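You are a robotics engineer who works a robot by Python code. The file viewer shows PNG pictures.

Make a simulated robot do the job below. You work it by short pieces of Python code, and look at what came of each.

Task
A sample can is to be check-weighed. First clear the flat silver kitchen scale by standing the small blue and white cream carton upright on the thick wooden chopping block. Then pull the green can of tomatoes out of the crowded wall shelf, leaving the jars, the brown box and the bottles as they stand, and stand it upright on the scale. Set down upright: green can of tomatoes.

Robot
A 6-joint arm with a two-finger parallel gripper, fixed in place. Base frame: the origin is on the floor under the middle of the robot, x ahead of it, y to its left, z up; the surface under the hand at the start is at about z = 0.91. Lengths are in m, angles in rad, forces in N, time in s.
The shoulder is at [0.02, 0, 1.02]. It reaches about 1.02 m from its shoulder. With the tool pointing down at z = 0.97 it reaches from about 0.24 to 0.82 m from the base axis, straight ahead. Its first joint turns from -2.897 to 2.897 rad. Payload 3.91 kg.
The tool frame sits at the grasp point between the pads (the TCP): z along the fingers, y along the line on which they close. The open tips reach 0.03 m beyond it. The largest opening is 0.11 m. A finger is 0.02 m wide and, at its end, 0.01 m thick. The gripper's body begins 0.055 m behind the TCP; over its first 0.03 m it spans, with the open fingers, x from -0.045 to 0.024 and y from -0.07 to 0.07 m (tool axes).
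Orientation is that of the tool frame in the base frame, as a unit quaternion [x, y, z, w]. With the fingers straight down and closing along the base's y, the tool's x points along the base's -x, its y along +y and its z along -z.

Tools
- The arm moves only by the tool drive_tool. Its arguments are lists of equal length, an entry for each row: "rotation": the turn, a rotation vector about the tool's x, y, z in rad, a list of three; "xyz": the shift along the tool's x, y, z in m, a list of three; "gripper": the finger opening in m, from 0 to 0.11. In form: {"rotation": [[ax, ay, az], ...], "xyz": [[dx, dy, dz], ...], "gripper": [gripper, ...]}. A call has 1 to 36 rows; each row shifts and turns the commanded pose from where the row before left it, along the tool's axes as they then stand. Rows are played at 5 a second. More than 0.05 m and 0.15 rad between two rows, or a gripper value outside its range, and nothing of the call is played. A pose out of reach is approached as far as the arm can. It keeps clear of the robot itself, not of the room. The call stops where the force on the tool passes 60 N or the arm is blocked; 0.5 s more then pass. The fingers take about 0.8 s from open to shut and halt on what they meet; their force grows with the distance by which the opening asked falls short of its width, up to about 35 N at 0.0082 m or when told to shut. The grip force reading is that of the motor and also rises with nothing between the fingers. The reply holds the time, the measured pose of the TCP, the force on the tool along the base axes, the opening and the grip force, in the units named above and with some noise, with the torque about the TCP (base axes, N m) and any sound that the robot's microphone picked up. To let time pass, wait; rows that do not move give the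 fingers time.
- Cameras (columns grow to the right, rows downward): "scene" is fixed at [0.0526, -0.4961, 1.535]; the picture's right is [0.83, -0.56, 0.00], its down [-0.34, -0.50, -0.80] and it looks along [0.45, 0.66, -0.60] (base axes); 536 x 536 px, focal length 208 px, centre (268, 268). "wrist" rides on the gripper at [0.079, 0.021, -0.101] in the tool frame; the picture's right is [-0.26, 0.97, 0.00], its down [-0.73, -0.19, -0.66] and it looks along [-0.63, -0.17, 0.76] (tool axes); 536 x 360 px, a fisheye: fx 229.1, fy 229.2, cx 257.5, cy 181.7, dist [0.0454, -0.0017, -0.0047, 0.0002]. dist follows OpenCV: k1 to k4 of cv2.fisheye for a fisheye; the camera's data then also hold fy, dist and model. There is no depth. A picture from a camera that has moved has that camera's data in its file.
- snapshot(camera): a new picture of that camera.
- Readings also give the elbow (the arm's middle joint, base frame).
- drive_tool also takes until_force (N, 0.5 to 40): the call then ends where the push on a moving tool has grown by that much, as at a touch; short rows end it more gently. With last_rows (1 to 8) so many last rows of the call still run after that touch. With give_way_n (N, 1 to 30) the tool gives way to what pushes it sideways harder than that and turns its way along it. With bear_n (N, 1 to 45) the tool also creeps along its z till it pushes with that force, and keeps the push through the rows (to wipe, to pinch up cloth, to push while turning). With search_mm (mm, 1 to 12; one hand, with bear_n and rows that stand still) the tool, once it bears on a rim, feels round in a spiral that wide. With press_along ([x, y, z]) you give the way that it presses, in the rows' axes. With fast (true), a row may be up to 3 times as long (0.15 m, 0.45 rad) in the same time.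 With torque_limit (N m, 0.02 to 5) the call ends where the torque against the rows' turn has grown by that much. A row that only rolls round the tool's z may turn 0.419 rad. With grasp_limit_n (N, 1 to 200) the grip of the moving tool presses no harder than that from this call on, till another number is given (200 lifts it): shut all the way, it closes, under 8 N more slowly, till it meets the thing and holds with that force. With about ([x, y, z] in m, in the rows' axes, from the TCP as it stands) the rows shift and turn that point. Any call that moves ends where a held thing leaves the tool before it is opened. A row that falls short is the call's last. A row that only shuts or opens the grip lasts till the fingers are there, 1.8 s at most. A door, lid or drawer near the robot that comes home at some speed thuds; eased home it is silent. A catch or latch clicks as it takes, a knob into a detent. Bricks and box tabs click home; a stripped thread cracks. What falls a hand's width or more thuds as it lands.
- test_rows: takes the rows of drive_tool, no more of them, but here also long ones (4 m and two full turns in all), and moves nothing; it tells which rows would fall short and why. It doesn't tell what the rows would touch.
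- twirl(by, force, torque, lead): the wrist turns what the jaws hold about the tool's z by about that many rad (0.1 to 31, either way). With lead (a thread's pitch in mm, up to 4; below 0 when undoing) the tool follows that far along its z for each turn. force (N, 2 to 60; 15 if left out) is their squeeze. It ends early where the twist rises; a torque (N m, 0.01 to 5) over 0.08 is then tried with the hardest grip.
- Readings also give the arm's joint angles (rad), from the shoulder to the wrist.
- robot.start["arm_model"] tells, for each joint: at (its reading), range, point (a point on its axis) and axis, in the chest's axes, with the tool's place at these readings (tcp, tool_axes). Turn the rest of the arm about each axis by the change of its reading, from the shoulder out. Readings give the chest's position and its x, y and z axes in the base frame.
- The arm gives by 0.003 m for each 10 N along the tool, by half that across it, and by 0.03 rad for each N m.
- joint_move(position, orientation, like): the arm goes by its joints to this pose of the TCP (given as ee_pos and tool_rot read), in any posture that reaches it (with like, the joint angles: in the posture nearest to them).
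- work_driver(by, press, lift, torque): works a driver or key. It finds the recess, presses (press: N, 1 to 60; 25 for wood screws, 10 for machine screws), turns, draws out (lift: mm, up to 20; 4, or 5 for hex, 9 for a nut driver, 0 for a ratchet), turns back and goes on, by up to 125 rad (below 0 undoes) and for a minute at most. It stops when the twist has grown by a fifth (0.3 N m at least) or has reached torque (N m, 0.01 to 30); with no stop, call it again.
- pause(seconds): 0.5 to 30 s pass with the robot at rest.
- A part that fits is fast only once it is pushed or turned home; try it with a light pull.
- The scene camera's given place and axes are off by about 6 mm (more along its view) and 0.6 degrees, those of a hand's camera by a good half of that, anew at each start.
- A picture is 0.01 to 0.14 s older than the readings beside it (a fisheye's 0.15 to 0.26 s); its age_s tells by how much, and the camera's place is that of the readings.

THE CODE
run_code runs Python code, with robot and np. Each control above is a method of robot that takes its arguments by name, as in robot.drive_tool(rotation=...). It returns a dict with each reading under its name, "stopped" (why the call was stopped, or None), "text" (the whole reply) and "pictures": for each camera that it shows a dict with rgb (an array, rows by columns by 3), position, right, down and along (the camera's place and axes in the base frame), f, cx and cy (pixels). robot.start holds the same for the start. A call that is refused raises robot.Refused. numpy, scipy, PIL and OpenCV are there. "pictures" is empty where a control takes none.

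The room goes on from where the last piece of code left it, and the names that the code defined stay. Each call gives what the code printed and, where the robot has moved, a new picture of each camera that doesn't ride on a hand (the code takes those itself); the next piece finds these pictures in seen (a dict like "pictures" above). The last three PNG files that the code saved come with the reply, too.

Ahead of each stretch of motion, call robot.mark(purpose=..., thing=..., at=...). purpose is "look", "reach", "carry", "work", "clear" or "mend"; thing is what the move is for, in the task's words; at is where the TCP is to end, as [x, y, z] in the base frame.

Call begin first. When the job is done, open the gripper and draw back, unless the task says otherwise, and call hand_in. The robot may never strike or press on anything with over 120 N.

Request:
begin()

```text
The code runs in /workdir/runs/start0.
time_s: 0.0
ee_pos: [0.3194, -0.0665, 1.2756]
tool_rot: [0.0, 1.0, 0.0, 0.001]
contact_force: [-0.4, -0.2, 0.2]
moment: [0.02, 0.0, 0.01]
width: 0.1098
grip_force: 0.1
joint angles: [0.22, -0.147, 0.0, 1.517, 0.0, 1.77, -0.22]
elbow: [-0.0698, 0.0174, 1.4311]
chest position: [0.0008, -0.0004, 1.0204]
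chest axes: [[1.0, 0.0, 0.0], [0.0, 1.0, 0.0], [0.0, 0.0, 1.0]]
at 0 s; pictures: scene
```

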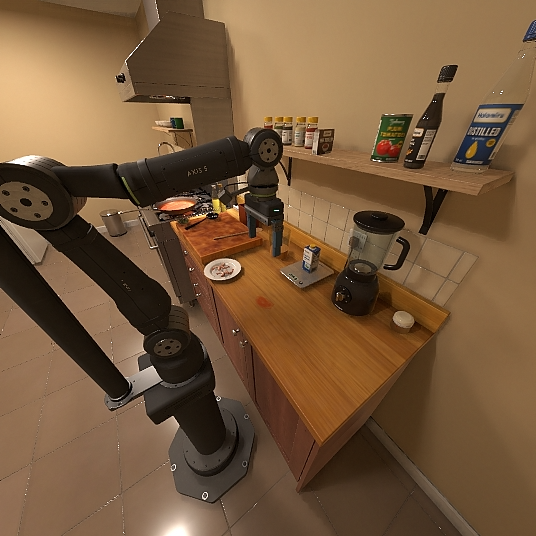

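```python
from PIL import Image
import cv2, json
print({k:v for k,v in robot.start.items() if k not in ('pictures',)})
s=robot.snapshot(camera='scene'); w=robot.snapshot(camera='wrist')
print(s.keys())
S0=s['pictures']['scene']; W0=w['pictures']['wrist']
for p in (S0,W0): print({k:v for k,v in p.items() if k!='rgb'})
def save(p,name,box=None,sc=2):
    im=Image.fromarray(p['rgb'])
    if box: im=im.crop(box)
    im=im.resize((int(im.width*sc),int(im.height*sc)),Image.LANCZOS); im.save(name)
save(S0,'a.png',(160,170,460,350),4)
save(S0,'b.png',(250,10,536,240),4)
save(W0,'c.png',None,2)
```

```text
{'stopped': None, 'text': 'time_s: 0.0\nee_pos: [0.3194, -0.0665, 1.2756]\ntool_rot: [0.0, 1.0, 0.0, 0.001]\ncontact_force: [-0.4, -0.2, 0.2]\nmoment: [0.02, 0.0, 0.01]\nwidth: 0.1098\ngrip_force: 0.1\njoint angles: [0.22, -0.147, 0.0, 1.517, 0.0, 1.77, -0.22]\nelbow: [-0.0698, 0.0174, 1.4311]\nchest position: [0.0008, -0.0004, 1.0204]\nchest axes: [[1.0, 0.0, 0.0], [0.0, 1.0, 0.0], [0.0, 0.0, 1.0]]', 'time_s': 0.0, 'ee_pos': [0.3194, -0.0665, 1.2756], 'tool_rot': [0.0, 1.0, 0.0, 0.001], 'contact_force': [-0.4, -0.2, 0.2], 'moment': [0.02, 0.0, 0.01], 'width': 0.1098, 'grip_force': 0.1, 'joint angles': [0.22, -0.147, 0.0, 1.517, 0.0, 1.77, -0.22], 'elbow': [-0.0698, 0.0174, 1.4311], 'chest position': [0.0008, -0.0004, 1.0204], 'chest axes': [[1.0, 0.0, 0.0], [0.0, 1.0, 0.0], [0.0, 0.0, 1.0]], 'arm_model': {'at': [0.22026, -0.14608, 0.0, 1.51739, -0.00017, 1.77029, -0.22026], 'range': [[-2.86234, 2.86234], [-1.46608, 2.05949], [0.0, 0.0], [0.03491, 2.6529], [-2.86234, 2.86234], [-2.00713, 2.00713], [-3.00197, 3.00197]], 'point': [[0.02, 0.0, -0.17], [0.02, 0.0, 0.0], [0.0021, 0.004, 0.1247], [-0.0686, 0.0198, 0.4112], [0.0596, -0.0089, 0.4071], [0.3198, -0.0671, 0.461], [0.3198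, -0.0671, 0.391]], 'axis': [[0.0, 0.0, -1.0], [0.2185, 0.9758, 0.0], [0.0, 0.0, 0.0], [0.2185, 0.9758, 0.0], [0.9565, -0.2141, 0.1981], [0.2185, 0.9758, -0.0001], [-0.0001, -0.0001, -1.0]], 'slides': [False, False, False, False, False, False, False], 'tcp': [0.3198, -0.0671, 0.256], 'tool_axes': [[-1.0, 0.0001, 0.0001], [0.0001, 1.0, -0.0001], [-0.0001, -0.0001, -1.0]]}}
dict_keys(['stopped', 'text', 'taken', 'pictures'])
{'position': array([ 0.0526, -0.4961,  1.535 ]), 'right': array([ 0.8279, -0.5609,  0.    ]), 'down': array([-0.336 , -0.496 , -0.8006]), 'along': array([ 0.4491,  0.6629, -0.5991]), 'f': 208.4, 'cx': 268.0, 'cy': 268.0, 'age_s': 0.098}
{'position': array([ 0.2408, -0.0458,  1.3768]), 'right': array([ 0.2587,  0.966 , -0.0017]), 'down': array([ 0.7289, -0.194 ,  0.6565]), 'along': array([ 0.6338, -0.171 , -0.7544]), 'f': 229.1, 'cx': 257.5, 'cy': 181.7, 'fy': 229.2, 'dist': array([ 0.0454, -0.0017, -0.0047,  0.0002]), 'model': 'fisheye', 'age_s': 0.161}
at 0 s; pictures: a.png, b.png, c.png
```

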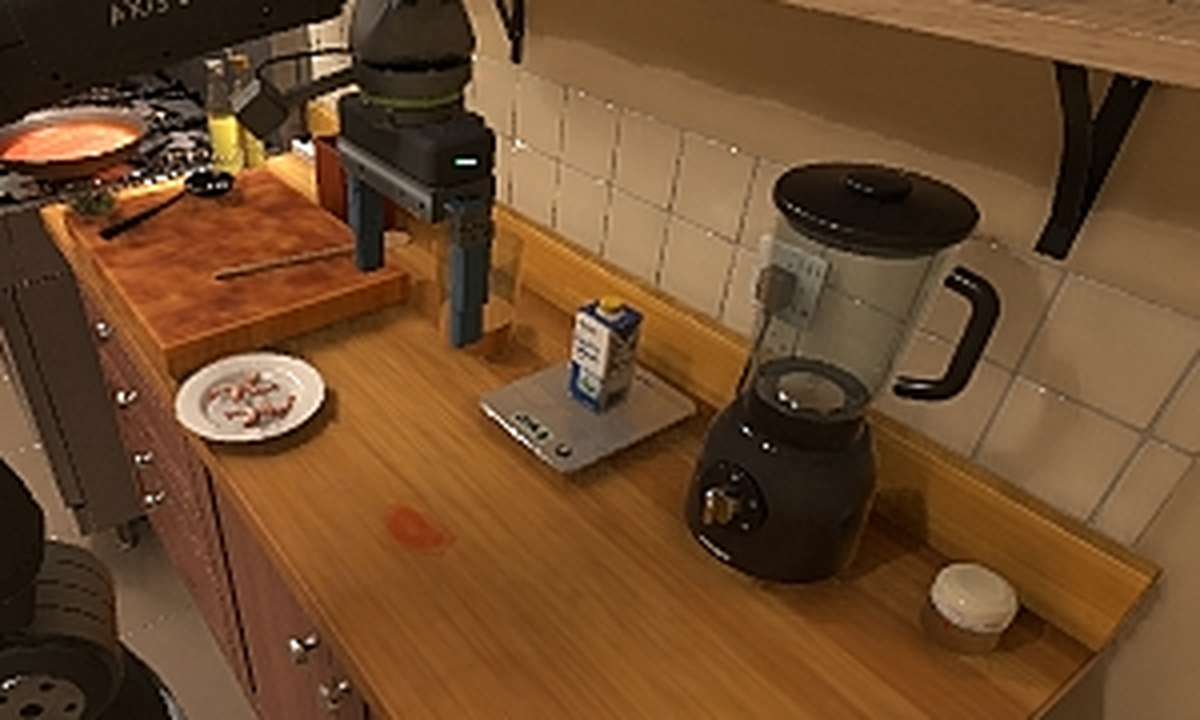

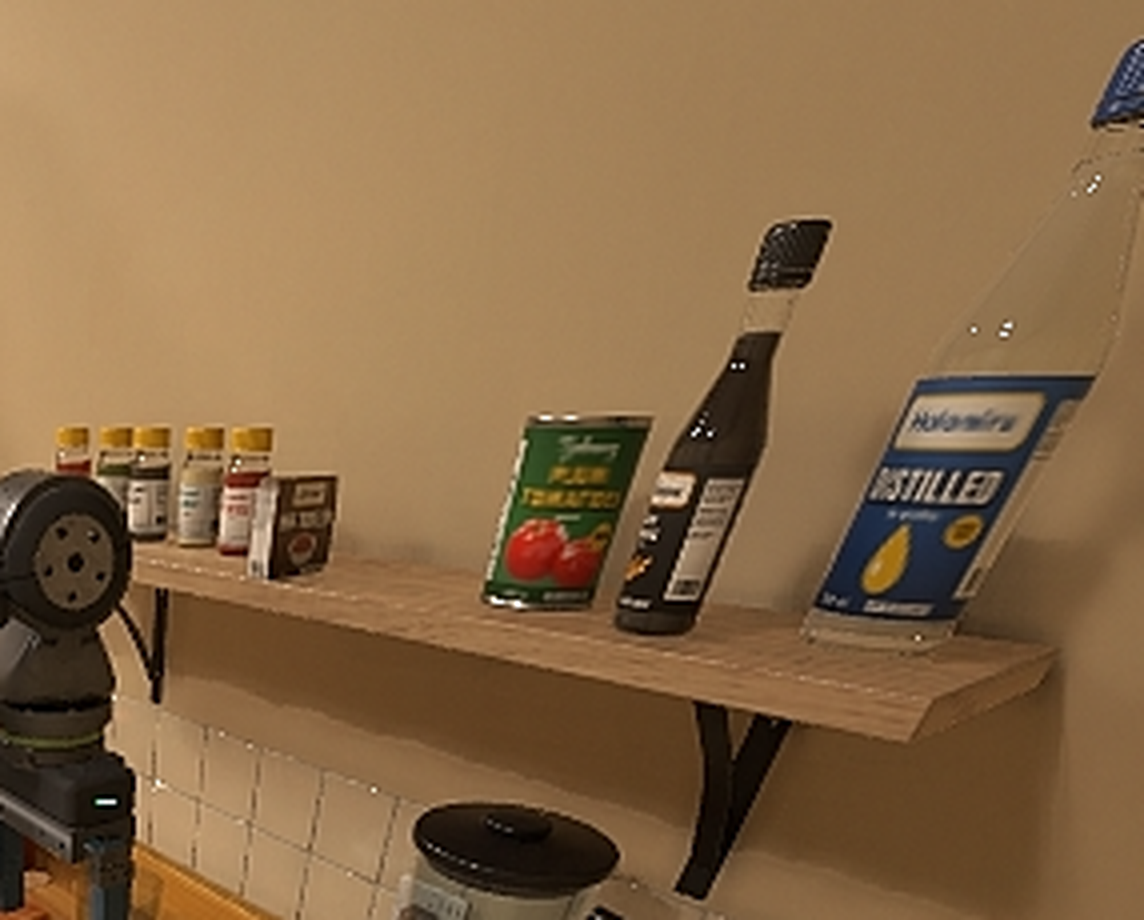

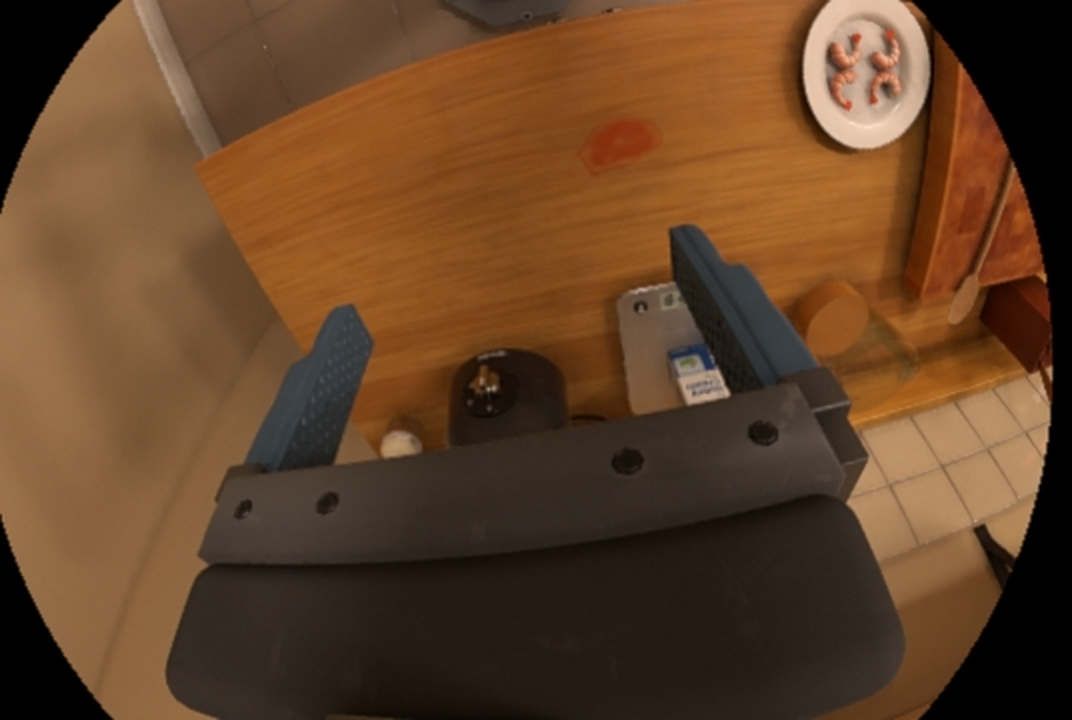

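```python
from scipy.spatial.transform import Rotation as Rot
def avg(cam,n=8):
    ps=[robot.snapshot(camera=cam)['pictures'][cam] for _ in range(n)]
    p=dict(ps[-1]); p['rgb']=np.mean([q['rgb'].astype(float) for q in ps],0).round().astype(np.uint8)
    for k in ('position','right','down','along'): p[k]=np.mean([q[k] for q in ps],0)
    return p
def ray(p,u,v):
    if p.get('model')=='fisheye':
        K=np.array([[p['f'],0,p['cx']],[0,p['fy'],p['cy']],[0,0,1.]])
        x=(u-p['cx'])/p['f']; y=(v-p['cy'])/p['fy']; td=np.hypot(x,y); t=td; k=p['dist']
        for _ in range(20):
            t=td/(1+k[0]*t**2+k[1]*t**4+k[2]*t**6+k[3]*t**8)
        c=np.array([np.sin(t)*x/td,np.sin(t)*y/td,np.cos(t)])
    else:
        c=np.array([(u-p['cx'])/p['f'],(v-p['cy'])/p['f'],1.])
    d=c[0]*np.array(p['right'])+c[1]*np.array(p['down'])+c[2]*np.array(p['along'])
    return np.array(p['position']),d/np.linalg.norm(d)
def proj(p,X):
    d=np.array(X,float)-p['position']; c=np.array([d@p['right'],d@p['down'],d@p['along']])
    if p.get('model')=='fisheye':
        r=np.hypot(c[0],c[1]); t=np.arctan2(r,c[2]); k=p['dist']; td=t*(1+k[0]*t**2+k[1]*t**4+k[2]*t**6+k[3]*t**8)
        return np.array([p['cx']+p['f']*td*c[0]/r,p['cy']+p['fy']*td*c[1]/r])
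    return np.array([p['cx']+p['f']*c[0]/c[2],p['cy']+p['f']*c[1]/c[2]])
def onp(p,u,v,val,ax=2):
    o,d=ray(p,u,v); return o+d*(val-o[ax])/d[ax]
def tri(*obs):
    A=np.zeros((3,3));b=np.zeros(3);rs=[]
    for p,u,v in obs:
        o,d=ray(p,u,v); M=np.eye(3)-np.outer(d,d);A+=M;b+=M@o;rs.append((o,M))
    X=np.linalg.solve(A,b); return X.round(4),[round(float(np.linalg.norm(M@(X-o))),4) for o,M in rs]
from PIL import ImageDraw
def view(p,name,box,sc,step=10,pts=None,lines=None,gam=1.0):
    a=p['rgb']
    if gam!=1: a=(255*(a/255.)**gam).astype(np.uint8)
    im=Image.fromarray(a).crop(box); im=im.resize((im.width*sc,im.height*sc),Image.BICUBIC); d=ImageDraw.Draw(im)
    T=lambda u,v:((u-box[0]+.5)*sc,(v-box[1]+.5)*sc)
    for u in range(-(-box[0]//step)*step,box[2],step):
        x=T(u,0)[0]; d.line([(x,0),(x,8)],fill='cyan'); d.text((x+2,8),str(u),fill='cyan')
    for v in range(-(-box[1]//step)*step,box[3],step):
        y=T(0,v)[1]; d.line([(0,y),(8,y)],fill='cyan'); d.text((10,y-4),str(v),fill='cyan')
    for X in pts or []:
        x,y=T(*proj(p,X)); d.ellipse([x-2,y-2,x+2,y+2],outline='lime')
    for L in lines or []:
        Q=[]
        for a_,b_ in zip(L[:-1],L[1:]):
            for t in np.linspace(0,1,8): Q.append(T(*proj(p,np.array(a_)*(1-t)+np.array(b_)*t)))
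        d.line(Q,fill='lime',width=1)
    im.save(name)
np.set_printoptions(precision=4,suppress=True)
S0=avg('scene');W0=avg('wrist')
view(S0,'a.png',(260,220,350,300),12)
view(W0,'b.png',(290,110,470,230),7)
view(S0,'c.png',(160,185,300,290),9)
```

```text
at 0 s; pictures: a.png, b.png, c.png
```

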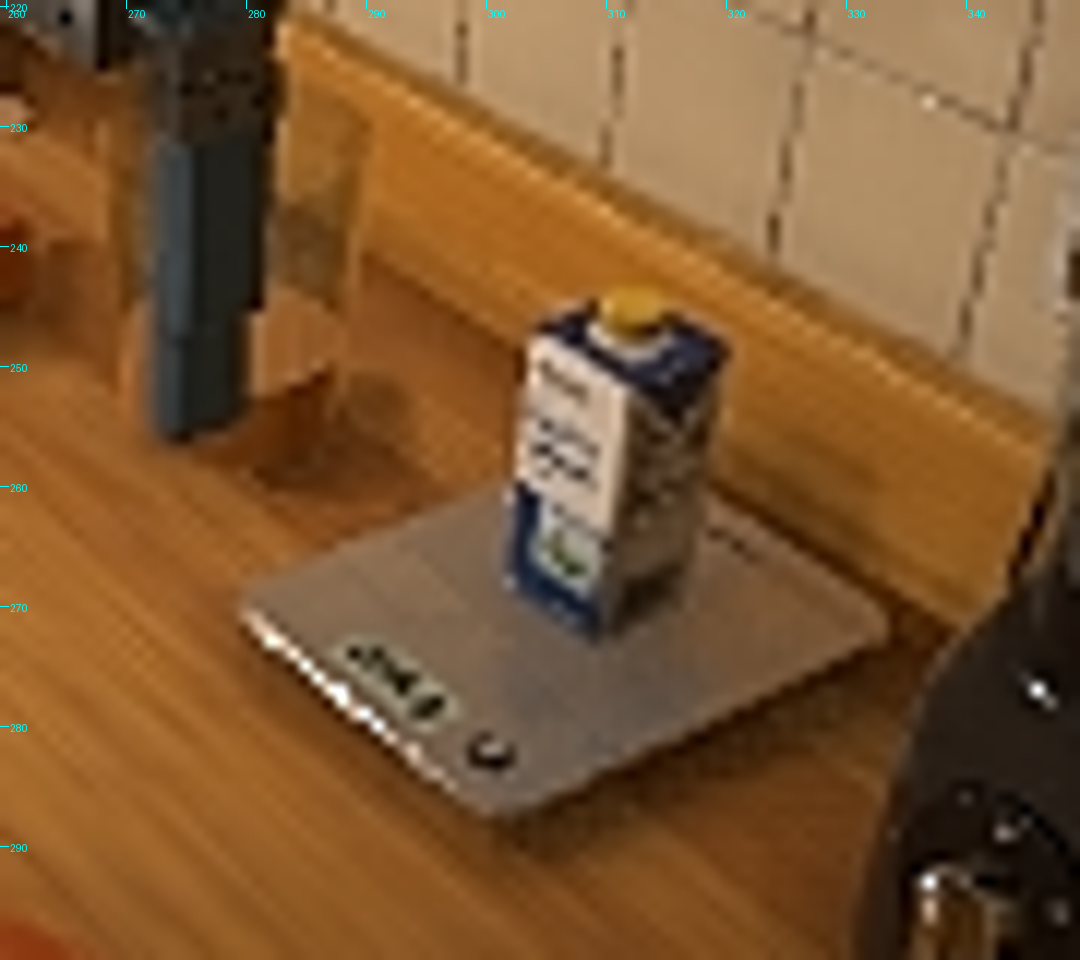

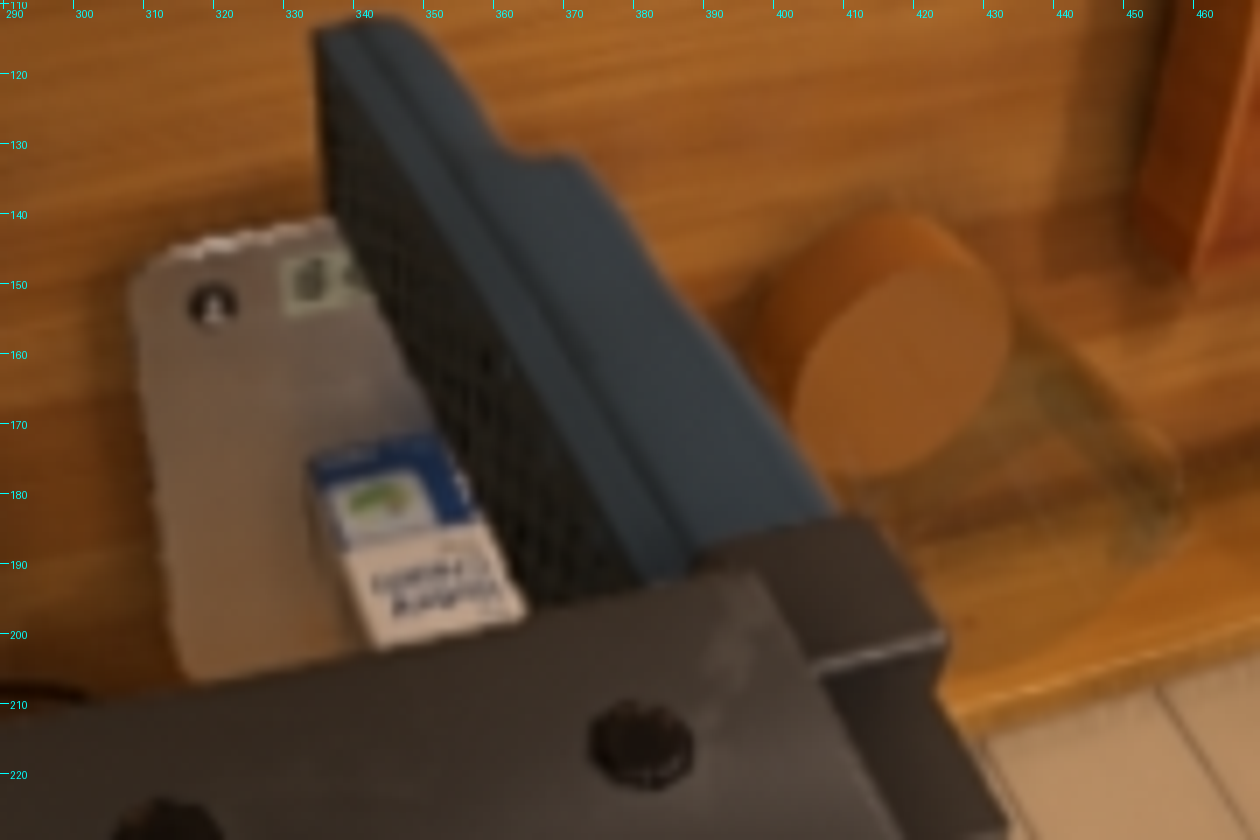

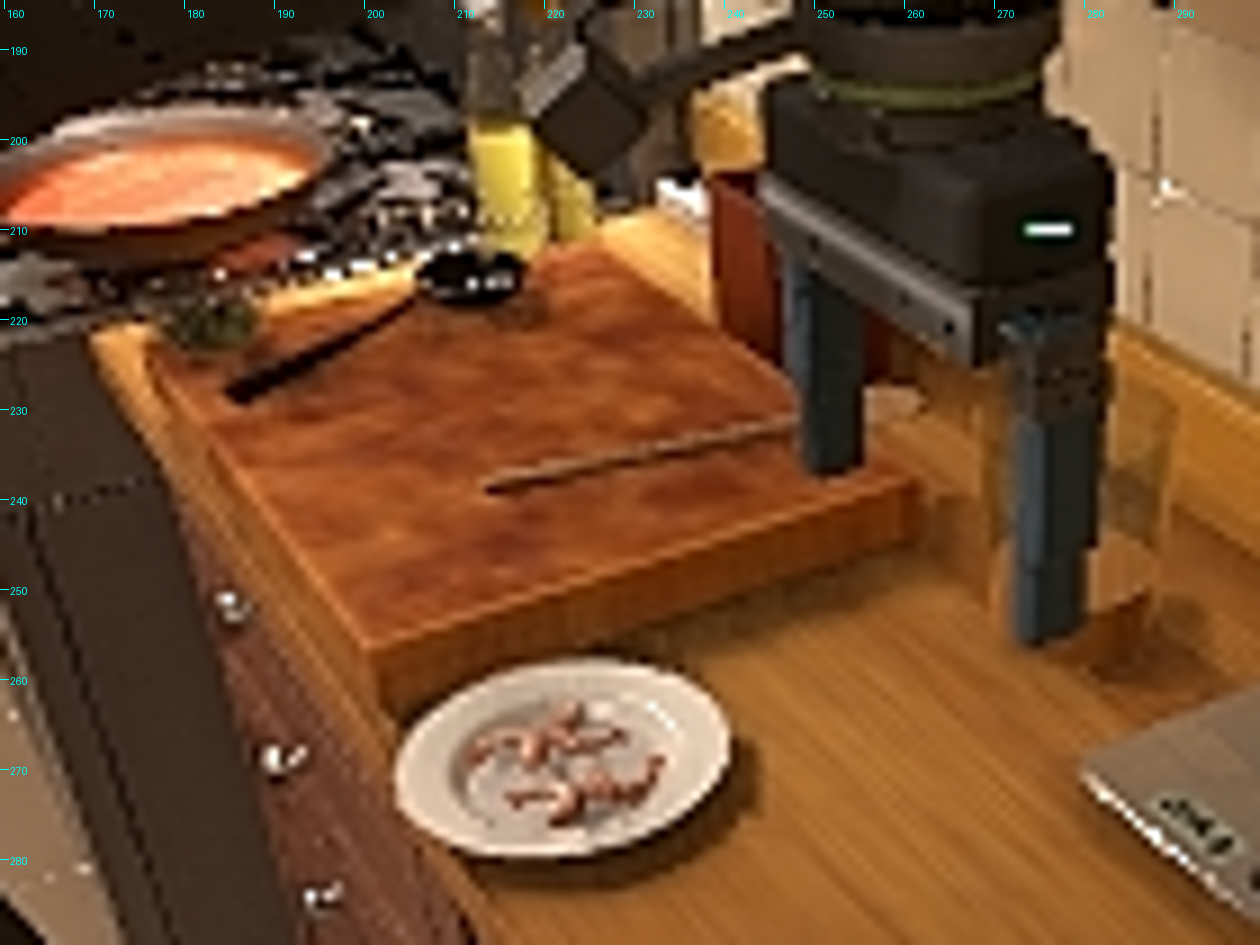

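```python
print('button',tri((S0,300.3,282),(W0,320,153)))
print('carton FR bot',tri((S0,309,273),(W0,333.5,175.5)))
print('carton FR blue',tri((S0,310.2,264.3),(W0,338.5,188)))
print('block corner top',tri((S0,261.5,237.5),(W0,460,149)))
print('block corner bot',tri((S0,261,244.5),(W0,452,139)))
print('counter corner',tri((S0,321,443),(W0,98,82)))
print('stain',tri((S0,264.5,302),(W0,311,71.5)))
for z in (0.925,0.935):
  print(z,'scale',[onp(S0,*q,z) for q in [(279,269.5),(300.5,288),(334.5,271.5)]])
  print('carton',[onp(S0,*q,z) for q in [(301.7,267.5),(309,273),(316.8,269)]])
for z in (0.955,):
  print(z,'block',[onp(S0,*q,z) for q in [(200.5,257),(261.5,237.5),(225,211.5),(175,223)]])
  print('spoon',[onp(S0,*q,z) for q in [(213.5,239),(262,229.5)]],'ladle',[onp(S0,*q,z) for q in [(185,229),(212,219)]])
print('glass',onp(S0,279,254,.91),onp(W0,412,156,.91))
print('blender base',onp(S0,354,303,.91), onp(W0,254,200,.91))
print('wall',onp(S0,435,334,.91),onp(S0,340,274,.91))
view(S0,'a.png',(350,50,480,200),8)
view(S0,'b.png',(255,100,400,190),8)
view(S0,'c.png',(320,180,470,340),7)
```

```text
button (array([0.583 , 0.0235, 0.9095]), [0.0009, 0.0009])
carton FR bot (array([0.6688, 0.0552, 0.9048]), [0.0004, 0.0004])
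carton FR blue (array([0.6683, 0.0557, 0.9568]), [0.0001, 0.0001])
block corner top (array([0.6656, 0.4815, 0.9091]), [0.0004, 0.0004])
block corner bot (array([0.6646, 0.4883, 0.8557]), [0.0007, 0.0007])
counter corner (array([ 0.245 , -0.4436,  0.8895]), [0.0008, 0.0008])
stain (array([0.3874, 0.0322, 0.884 ]), [0.0044, 0.0044])
0.925 scale [array([0.5471, 0.139 , 0.925 ]), array([ 0.5453, -0.0198,  0.925 ]), array([ 0.7573, -0.0225,  0.925 ])]
carton [array([0.6489, 0.0896, 0.925 ]), array([0.6484, 0.0373, 0.925 ]), array([0.7015, 0.0393, 0.925 ])]
0.935 scale [array([0.539 , 0.1286, 0.935 ]), array([ 0.5372, -0.0276,  0.935 ]), array([ 0.7457, -0.0303,  0.935 ])]
carton [array([0.6391, 0.08  , 0.935 ]), array([0.6386, 0.0285, 0.935 ]), array([0.6908, 0.0305, 0.935 ])]
0.955 block [array([0.2595, 0.4109, 0.955 ]), array([0.6212, 0.4101, 0.955 ]), array([0.6134, 0.8901, 0.955 ]), array([0.2597, 0.8923, 0.955 ])]
spoon [array([0.3848, 0.5488, 0.955 ]), array([0.6791, 0.4946, 0.955 ])] ladle [array([0.2879, 0.7679, 0.955 ]), array([0.4841, 0.8171, 0.955 ])]
glass [0.6433 0.2679 0.91  ] [0.6522 0.2927 0.91  ]
blender base [ 0.6782 -0.1995  0.91  ] [ 0.6985 -0.1797  0.91  ]
wall [ 0.7901 -0.4548  0.91  ] [ 0.7814 -0.0392  0.91  ]
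at 0 s; pictures: a.png, b.png, c.png
```

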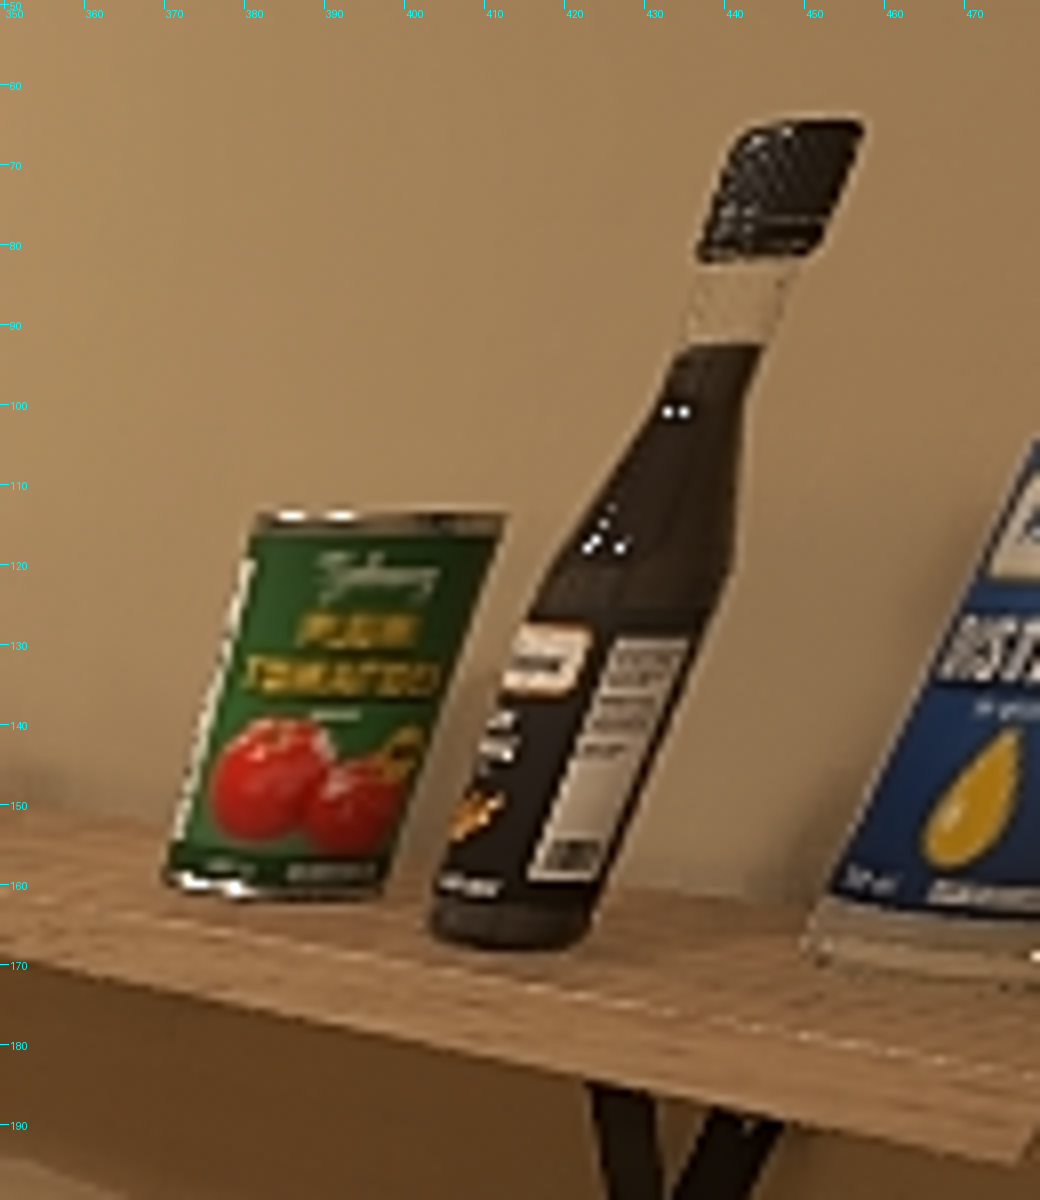

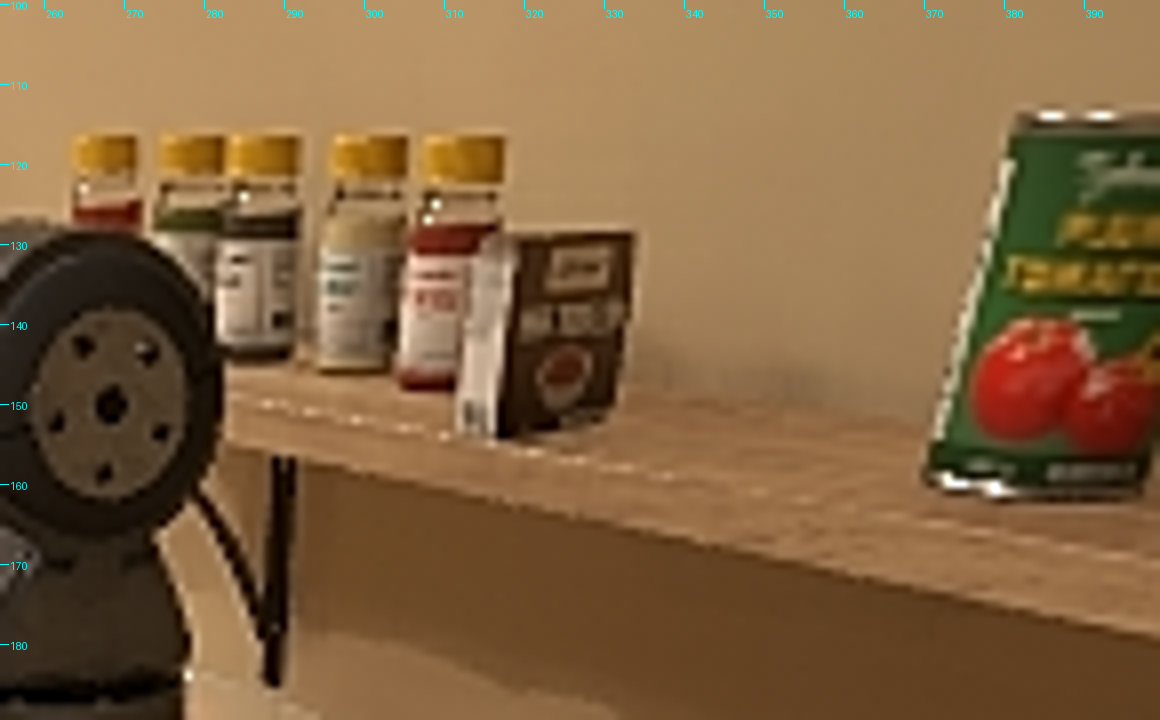

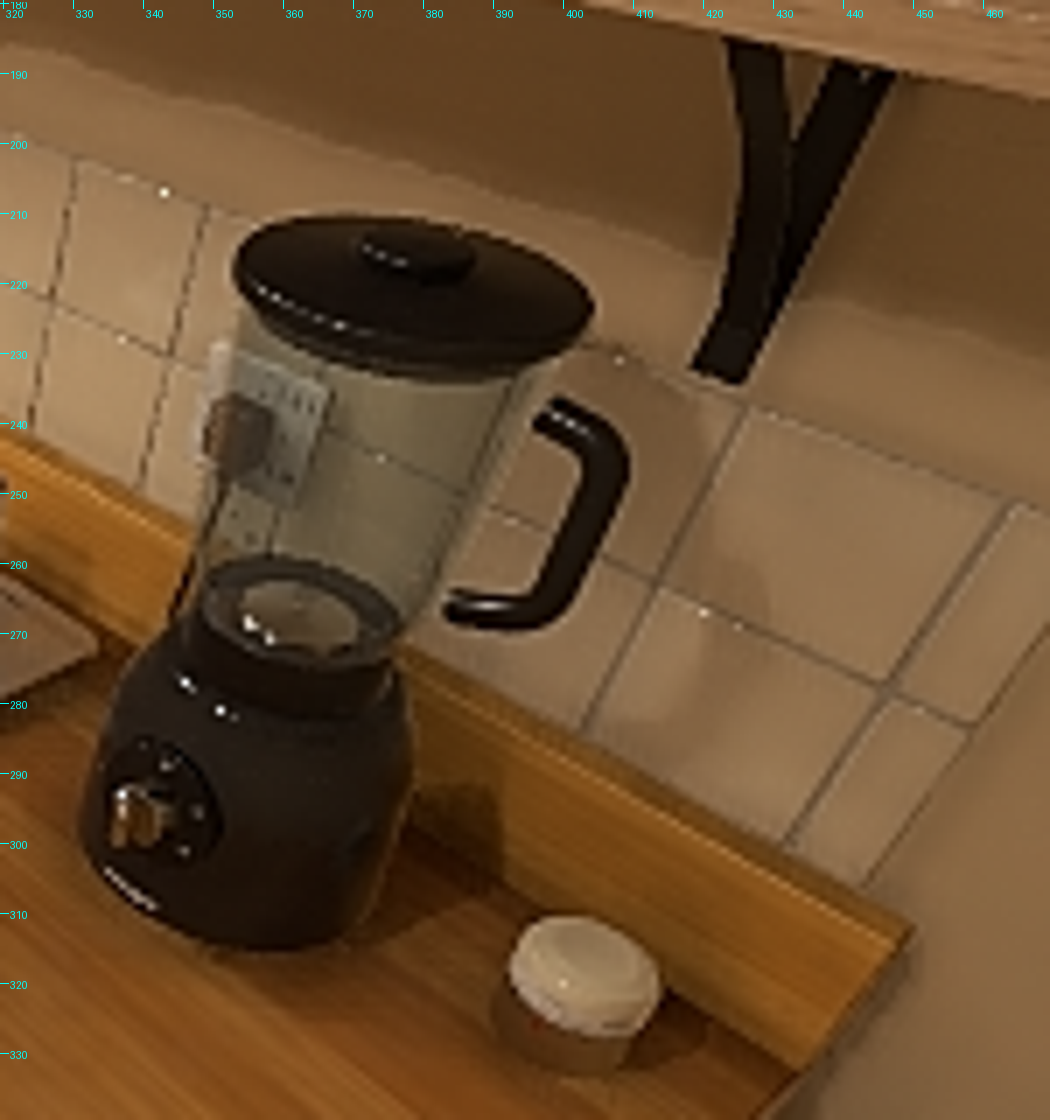

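```python
for xw in (0.81,0.83):
    c=onp(S0,514.5,171.5,xw,0); zs=c[2]
    print('wall',xw,'back corner',c,'front corner',onp(S0,482,184,zs),'front edge',onp(S0,310,153.8,zs), onp(S0,380,166,zs))
    xf=onp(S0,482,184,zs)[0]
    print(' bottom',onp(S0,477,195,xf,0))
    print(' can L/R',onp(S0,369.5,159.3,zs),onp(S0,397.5,160.3,zs),'near',onp(S0,385,162.2,zs))
    print(' bottle',onp(S0,402.5,165.5,zs),onp(S0,423,166.5,zs),onp(S0,414,168.3,zs))
    print(' box',onp(S0,316.5,154.3,zs),onp(S0,331,152,zs))
print('carton top',[onp(S0,*q,0.65,0) for q in [(303.8,247),(311.8,252)]],onp(S0,320,248.5,0.039,1),onp(S0,312,244.5,0.675,0))
print('glass top',onp(S0,279.5,228,0.645,0))
print('blender top',onp(S0,378,220,0.68,0))
P0=np.array(robot.start['ee_pos']);R0=Rot.from_quat(robot.start['tool_rot'])
tips=[P0+R0.apply([x,y,0.03]) for x in(-.01,.01) for y in (-.065,-.055,.055,.065)]
view(S0,'a.png',(230,180,300,270),11,pts=tips)
view(W0,'b.png',(100,90,440,260),4,pts=tips,step=20)
print(tri((S0,288.5,185),(W0,490,263)))
```

```text
wall 0.81 back corner [ 0.81   -0.3865  1.4258] front corner [ 0.6194 -0.3828  1.4258] front edge [0.5974 0.0634 1.4258] [ 0.6103 -0.1777  1.4258]
 bottom [ 0.6194 -0.3849  1.4057]
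 can L/R [ 0.6708 -0.106   1.4258] [ 0.7226 -0.1599  1.4258] near [ 0.6673 -0.1561  1.4258]
 bottle [ 0.6635 -0.2063  1.4258] [ 0.694  -0.2417  1.4258] [ 0.6539 -0.2398  1.4258]
 box [0.6078 0.0442 1.4258] [0.6833 0.0514 1.4258]
wall 0.83 back corner [ 0.83   -0.3836  1.4229] front corner [ 0.6344 -0.3798  1.4229] front edge [0.6118 0.0781 1.4229] [ 0.6251 -0.1693  1.4229]
 bottom [ 0.6344 -0.3819  1.4023]
 can L/R [ 0.6872 -0.0957  1.4229] [ 0.7403 -0.151   1.4229] near [ 0.6836 -0.1471  1.4229]
 bottle [ 0.6797 -0.1987  1.4229] [ 0.7109 -0.235   1.4229] [ 0.6698 -0.233   1.4229]
 box [0.6224 0.0584 1.4229] [0.7    0.0659 1.4229]
carton top [array([0.65  , 0.093 , 1.0396]), array([0.65  , 0.0407, 1.04  ])] [0.6984 0.039  1.0423] [0.675  0.0686 1.0565]
glass top [0.645  0.2741 1.0632]
blender top [ 0.68   -0.1828  1.265 ]
(array([0.8584, 0.4844, 1.2017]), [0.0075, 0.0075])
at 0 s; pictures: a.png, b.png
```

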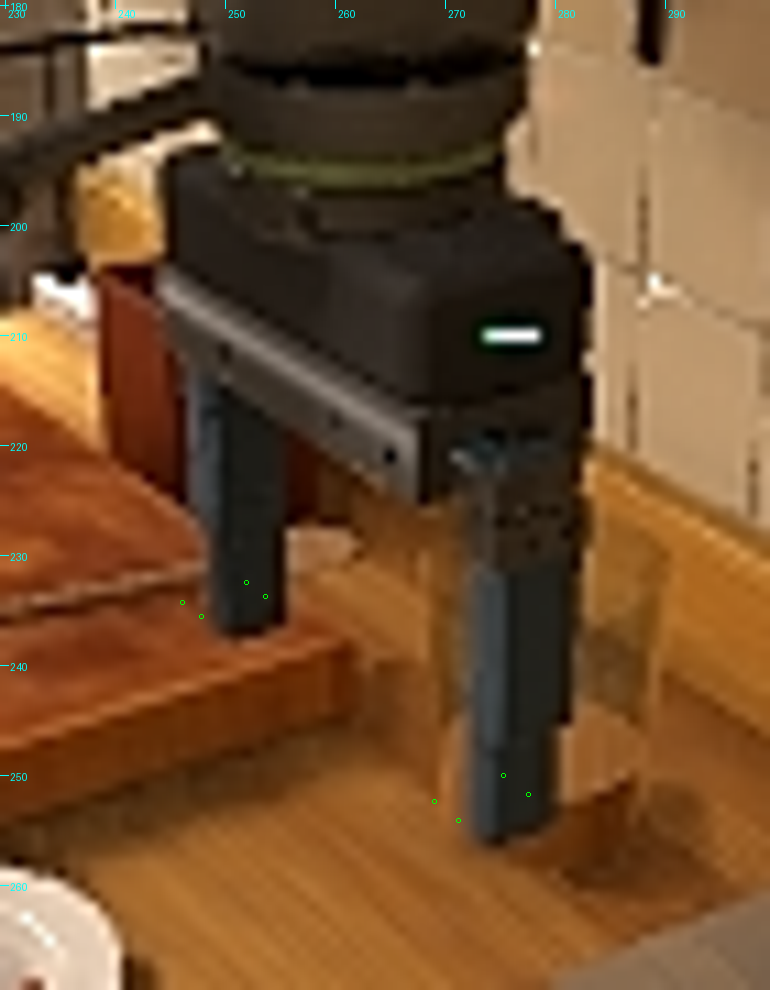

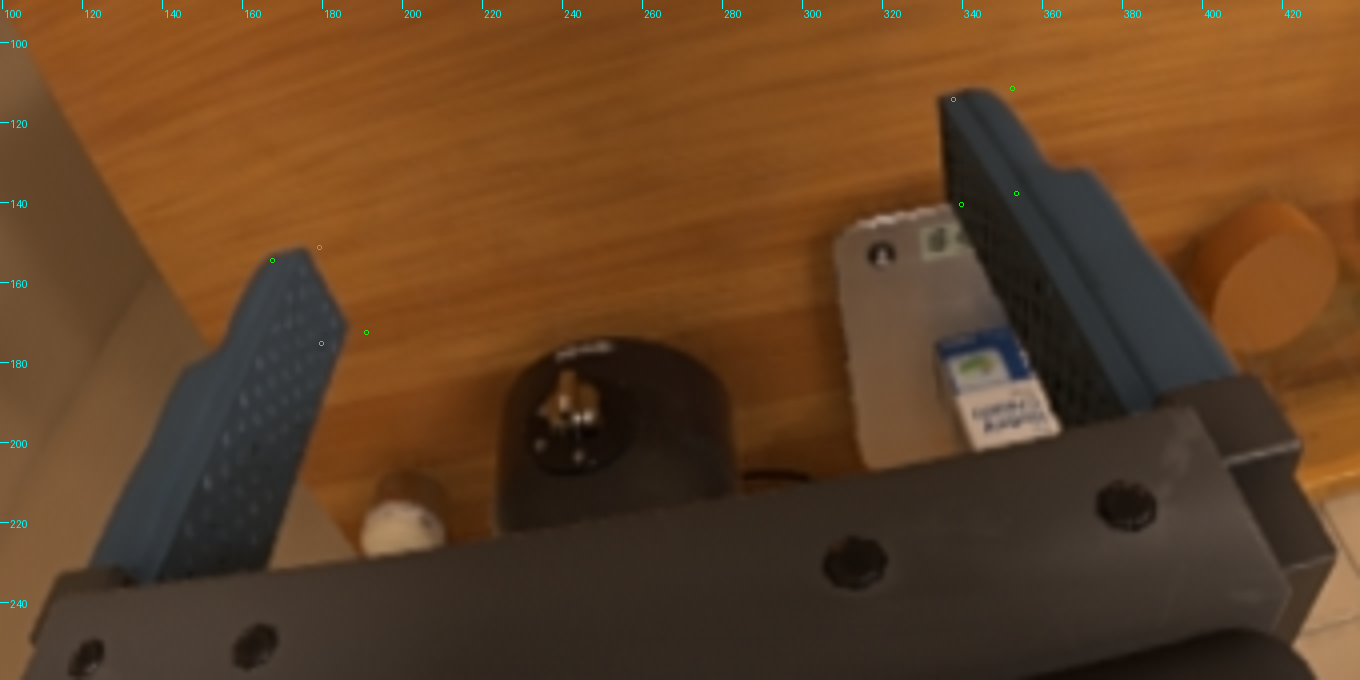

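```python
from scipy.spatial.transform import Slerp
from scipy.interpolate import PchipInterpolator
last=robot.start
def pose(): return np.array(last['ee_pos']),Rot.from_quat(last['tool_rot'])
def ori(tilt,yaw=0):  # tilt from straight down toward heading, degrees
    return Rot.from_euler('z',yaw,degrees=True)*Rot.from_euler('y',180-tilt,degrees=True)
def path(wps,v=0.04,w=0.12,start=None,blend=0.04):
    # wps: (pos,Rot,grip); polyline with rounded corners, eased ends
    p,R=start or pose()
    P=np.array([p]+[np.array(a[0],float) for a in wps]); Rs=Rot.concatenate([R]+[a[1] for a in wps])
    G=np.array([GR[0]]+[a[2] for a in wps])
    d=np.maximum(np.linalg.norm(np.diff(P,axis=0),axis=1)/v,(Rs[:-1].inv()*Rs[1:]).magnitude()/w); d=np.maximum(d,1e-3)
    s=np.r_[0,np.cumsum(d)]; L=s[-1]
    lin=lambda t:np.array([np.interp(t,s,P[:,k]) for k in range(3)])
    def pos(t):
        for i in range(1,len(s)-1):
            b=min(blend/v,d[i-1]/2,d[i]/2)
            if abs(t-s[i])<b:
                u=(t-s[i]+b)/(2*b); return (1-u)**2*lin(s[i]-b)+2*u*(1-u)*P[i]+u*u*lin(s[i]+b)
        return lin(t)
    n=int(np.ceil(L))+2
    sp=np.minimum(1,np.minimum(np.arange(1,n+1),np.arange(n,0,-1))/3); ts=np.clip(np.cumsum(sp)/sp.sum()*L,0,L)
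    sl=Slerp(s,Rs)
    return [(pos(t),sl(t),float(np.interp(t,s,G))) for t in ts]
def rows(pl,start=None):
    p,R=start or pose(); o=dict(rotation=[],xyz=[],gripper=[])
    for q,Q,g in pl:
        o['xyz'].append(R.inv().apply(q-p).tolist()); o['rotation'].append((R.inv()*Q).as_rotvec().tolist()); o['gripper'].append(float(np.clip(g,0,.11))); p,R=q,Q
    return o
GR=[0.11]
def go(wps,v=0.04,w=0.12,blend=0.04,**kw):
    global last
    r=rows(path(wps,v,w,blend=blend)); last=robot.drive_tool(**r,**kw); GR[0]=wps[-1][2]
    print(len(r['xyz']),'rows',last['stopped']); print(last['text']); return last
Rc=ori(30,0); Gc=np.array([0.672,0.075,1.005]); pre=Gc-0.14*Rc.apply([0,0,1])
wp=[(Gc-0.20*Rc.apply([0,0,1]),Rc,0.095),(pre,Rc,0.09)]
print(robot.test_rows(**rows(path(wp)))['text'])
robot.mark(purpose='reach',thing='small blue and white cream carton',at=Gc.tolist())
go(wp)
W1=avg('wrist');S1=avg('scene'); L1=last
view(W1,'a.png',(0,0,536,360),2,step=20)
view(W1,'b.png',(170,20,370,190),6)
```

```text
every row is in reach
12 rows None
time_s: 2.9
ee_pos: [0.6031, 0.0738, 1.1266]
tool_rot: [0.001, 0.966, 0.0, 0.258]
contact_force: [-0.1, 0.4, -0.1]
moment: [0.03, -0.05, -0.01]
width: 0.09
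grip_force: 0.1
joint angles: [-0.152, 0.323, 0.0, 1.487, -0.103, 0.817, 0.204]
elbow: [0.1253, 0.0167, 1.4286]
joints allow a turn about the tool's z of: [2.793, -3.142]
chest position: [0.0008, -0.0004, 1.0204]
chest axes: [[1.0, 0.0, 0.0], [0.0, 1.0, 0.0], [0.0, 0.0, 1.0]]
at 3 s; pictures: scene, a.png, b.png
```

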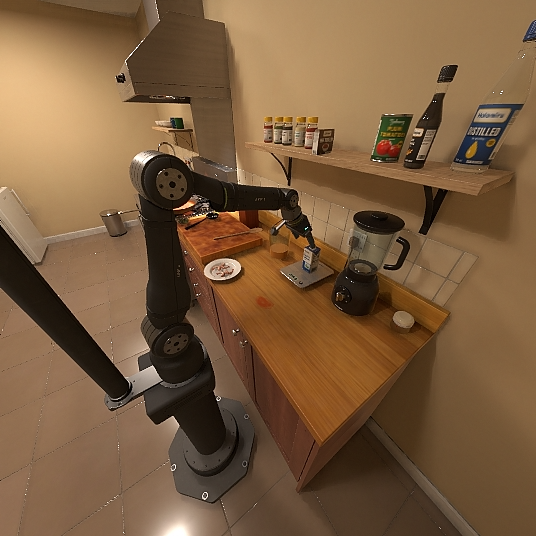

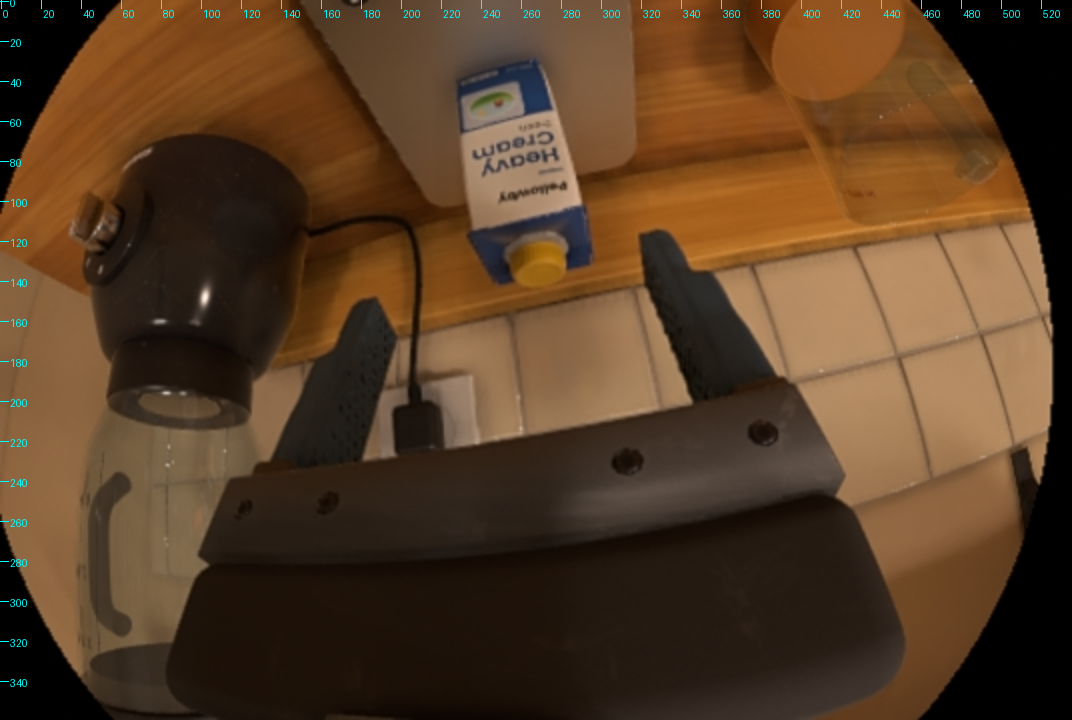

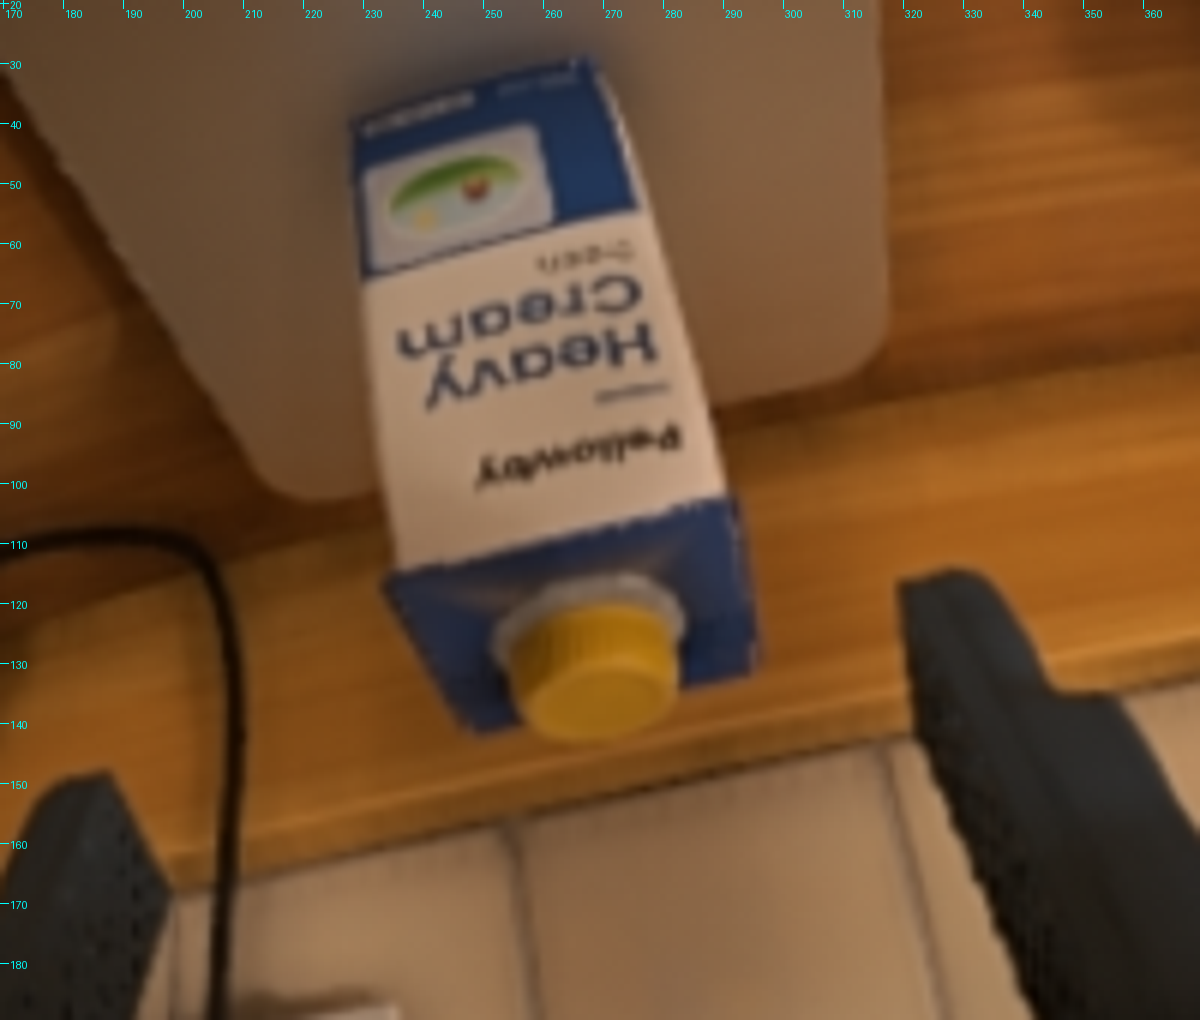

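```python
from scipy.optimize import least_squares
def corr(p,c):
    c=c[6:12] if p.get('model')=='fisheye' else c[:6]
    M=np.array([p['right'],p['down'],p['along']]).T; q=dict(p); q['position']=p['position']+M@c[:3]
    M2=M@Rot.from_rotvec(c[3:]).as_matrix(); q['right'],q['down'],q['along']=M2.T; return q
P1,R1=pose()
known=[(W0,334,113.5,P0+R0.apply([.01,.055,.03]),1),(W0,336,140,P0+R0.apply([-.01,.055,.03]),1.5),(W0,175.5,151.5,P0+R0.apply([.01,-.055,.03]),1),(W0,186.5,171.5,P0+R0.apply([-.01,-.055,.03]),1),
 (W1,319,116.3,P1+R1.apply([.01,.045,.03]),1),(W1,187.5,148,P1+R1.apply([.01,-.045,.03]),1),(W1,198,169,P1+R1.apply([-.01,-.045,.03]),1),
 (S0,274,256.3,P0+R0.apply([.01,-.065,.03]),.8),(S0,280,254,P0+R0.apply([-.01,-.065,.03]),.8),(S0,250.3,237.3,P0+R0.apply([.01,.055,.03]),.8),(S0,255.6,235.8,P0+R0.apply([-.01,.055,.03]),.8)]
tr={'button':[(S0,300.3,282),(W0,320,153)],
'cFRb':[(S0,309,273),(W0,333.5,175.5),(W1,227.5,39)],
'cFLb':[(S0,301.7,267.5),(W1,268.5,29)],
'cFRm':[(S0,310.2,264.3),(W0,338.5,188),(W1,229.5,66)],
'cFLm':[(S0,302.3,259.5),(W0,358,183.8),(W1,277,54.3)],
'cFRt':[(S0,311.8,252),(W1,235,114.5)],
'cFLt':[(S0,303.8,247),(W1,290.7,102)],
'cBRt':[(S0,320,248.5),(W1,248.5,142)],
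'cap':[(S0,312,244.5),(W1,269,136.5)],
'blk':[(S0,261.5,237.5),(W0,460,149)],
'cnt':[(S0,321,443),(W0,98,82)],
'scBR':[(S0,334,271.5),(W1,215,101)],
'plug':[(S0,353,242),(W1,208,213)],
'knob':[(S0,338.5,296),(W0,241,190),(W1,45,109)],
}
def BA(tr,known,zfix={}):
    names=list(tr); X0=np.array([tri(*tr[n])[0] for n in names])
    sig=np.array([.004,.004,.007,.007,.007,.007,.002,.002,.003,.004,.004,.004])
    def f(x):
        c=x[:12];X=x[12:].reshape(-1,3);r=[c/sig]
        for n,Y in zip(names,X):
            for p,u,v in tr[n]: r.append((proj(corr(p,c),Y)-[u,v])/0.8)
            if n in zfix: r.append([(Y[2]-zfix[n][0])/zfix[n][1]])
        for p,u,v,Y,s in known: r.append((proj(corr(p,c),Y)-[u,v])/s)
        return np.concatenate(r)
    o=least_squares(f,np.r_[np.zeros(12),X0.ravel()],loss='soft_l1',x_scale=0.005)
    c=o.x[:12];X=dict(zip(names,o.x[12:].reshape(-1,3))); print(c,o.cost)
    for n in names: print(n,X[n],[round(float(np.linalg.norm(proj(corr(p,c),X[n])-[u,v])),1) for p,u,v in tr[n]])
    return c,X
C,X=BA(tr,known,{'cnt':(0.91,0.006)})
print(onp(corr(W1,C),296.5,131,X['cBRt'][2]))
```

```text
[-0.0032 -0.0018  0.0022  0.0075 -0.004  -0.0069  0.0032  0.0009  0.0003
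 -0.0009  0.0007 -0.0005] 13.290926207604961
button [0.5717 0.0241 0.9274] [0.2, 0.1]
cFRb [0.6513 0.0539 0.926 ] [0.3, 0.4, 0.3]
cFLb [0.6515 0.1047 0.9277] [0.0, 0.0]
cFRm [0.651  0.0536 0.9776] [0.2, 0.4, 0.1]
cFLm [0.6536 0.1059 0.9753] [0.6, 0.6, 0.3]
cFRt [0.6516 0.0541 1.0448] [0.2, 0.0]
cFLt [0.6511 0.106  1.0461] [0.4, 0.1]
cBRt [0.7011 0.0534 1.0479] [0.4, 0.1]
cap [0.673  0.0794 1.0636] [0.1, 0.0]
blk [0.6249 0.4326 0.9559] [0.1, 0.0]
cnt [ 0.2466 -0.4356  0.8973] [0.6, 0.6]
scBR [ 0.7594 -0.0046  0.9232] [0.8, 0.2]
plug [ 0.7934 -0.0403  1.0951] [0.0, 0.0]
knob [ 0.5839 -0.1722  0.9901] [0.7, 0.9, 0.2]
[0.7007 0.1071 1.0479]
at 3 s; pictures: none, as the robot has not moved
```

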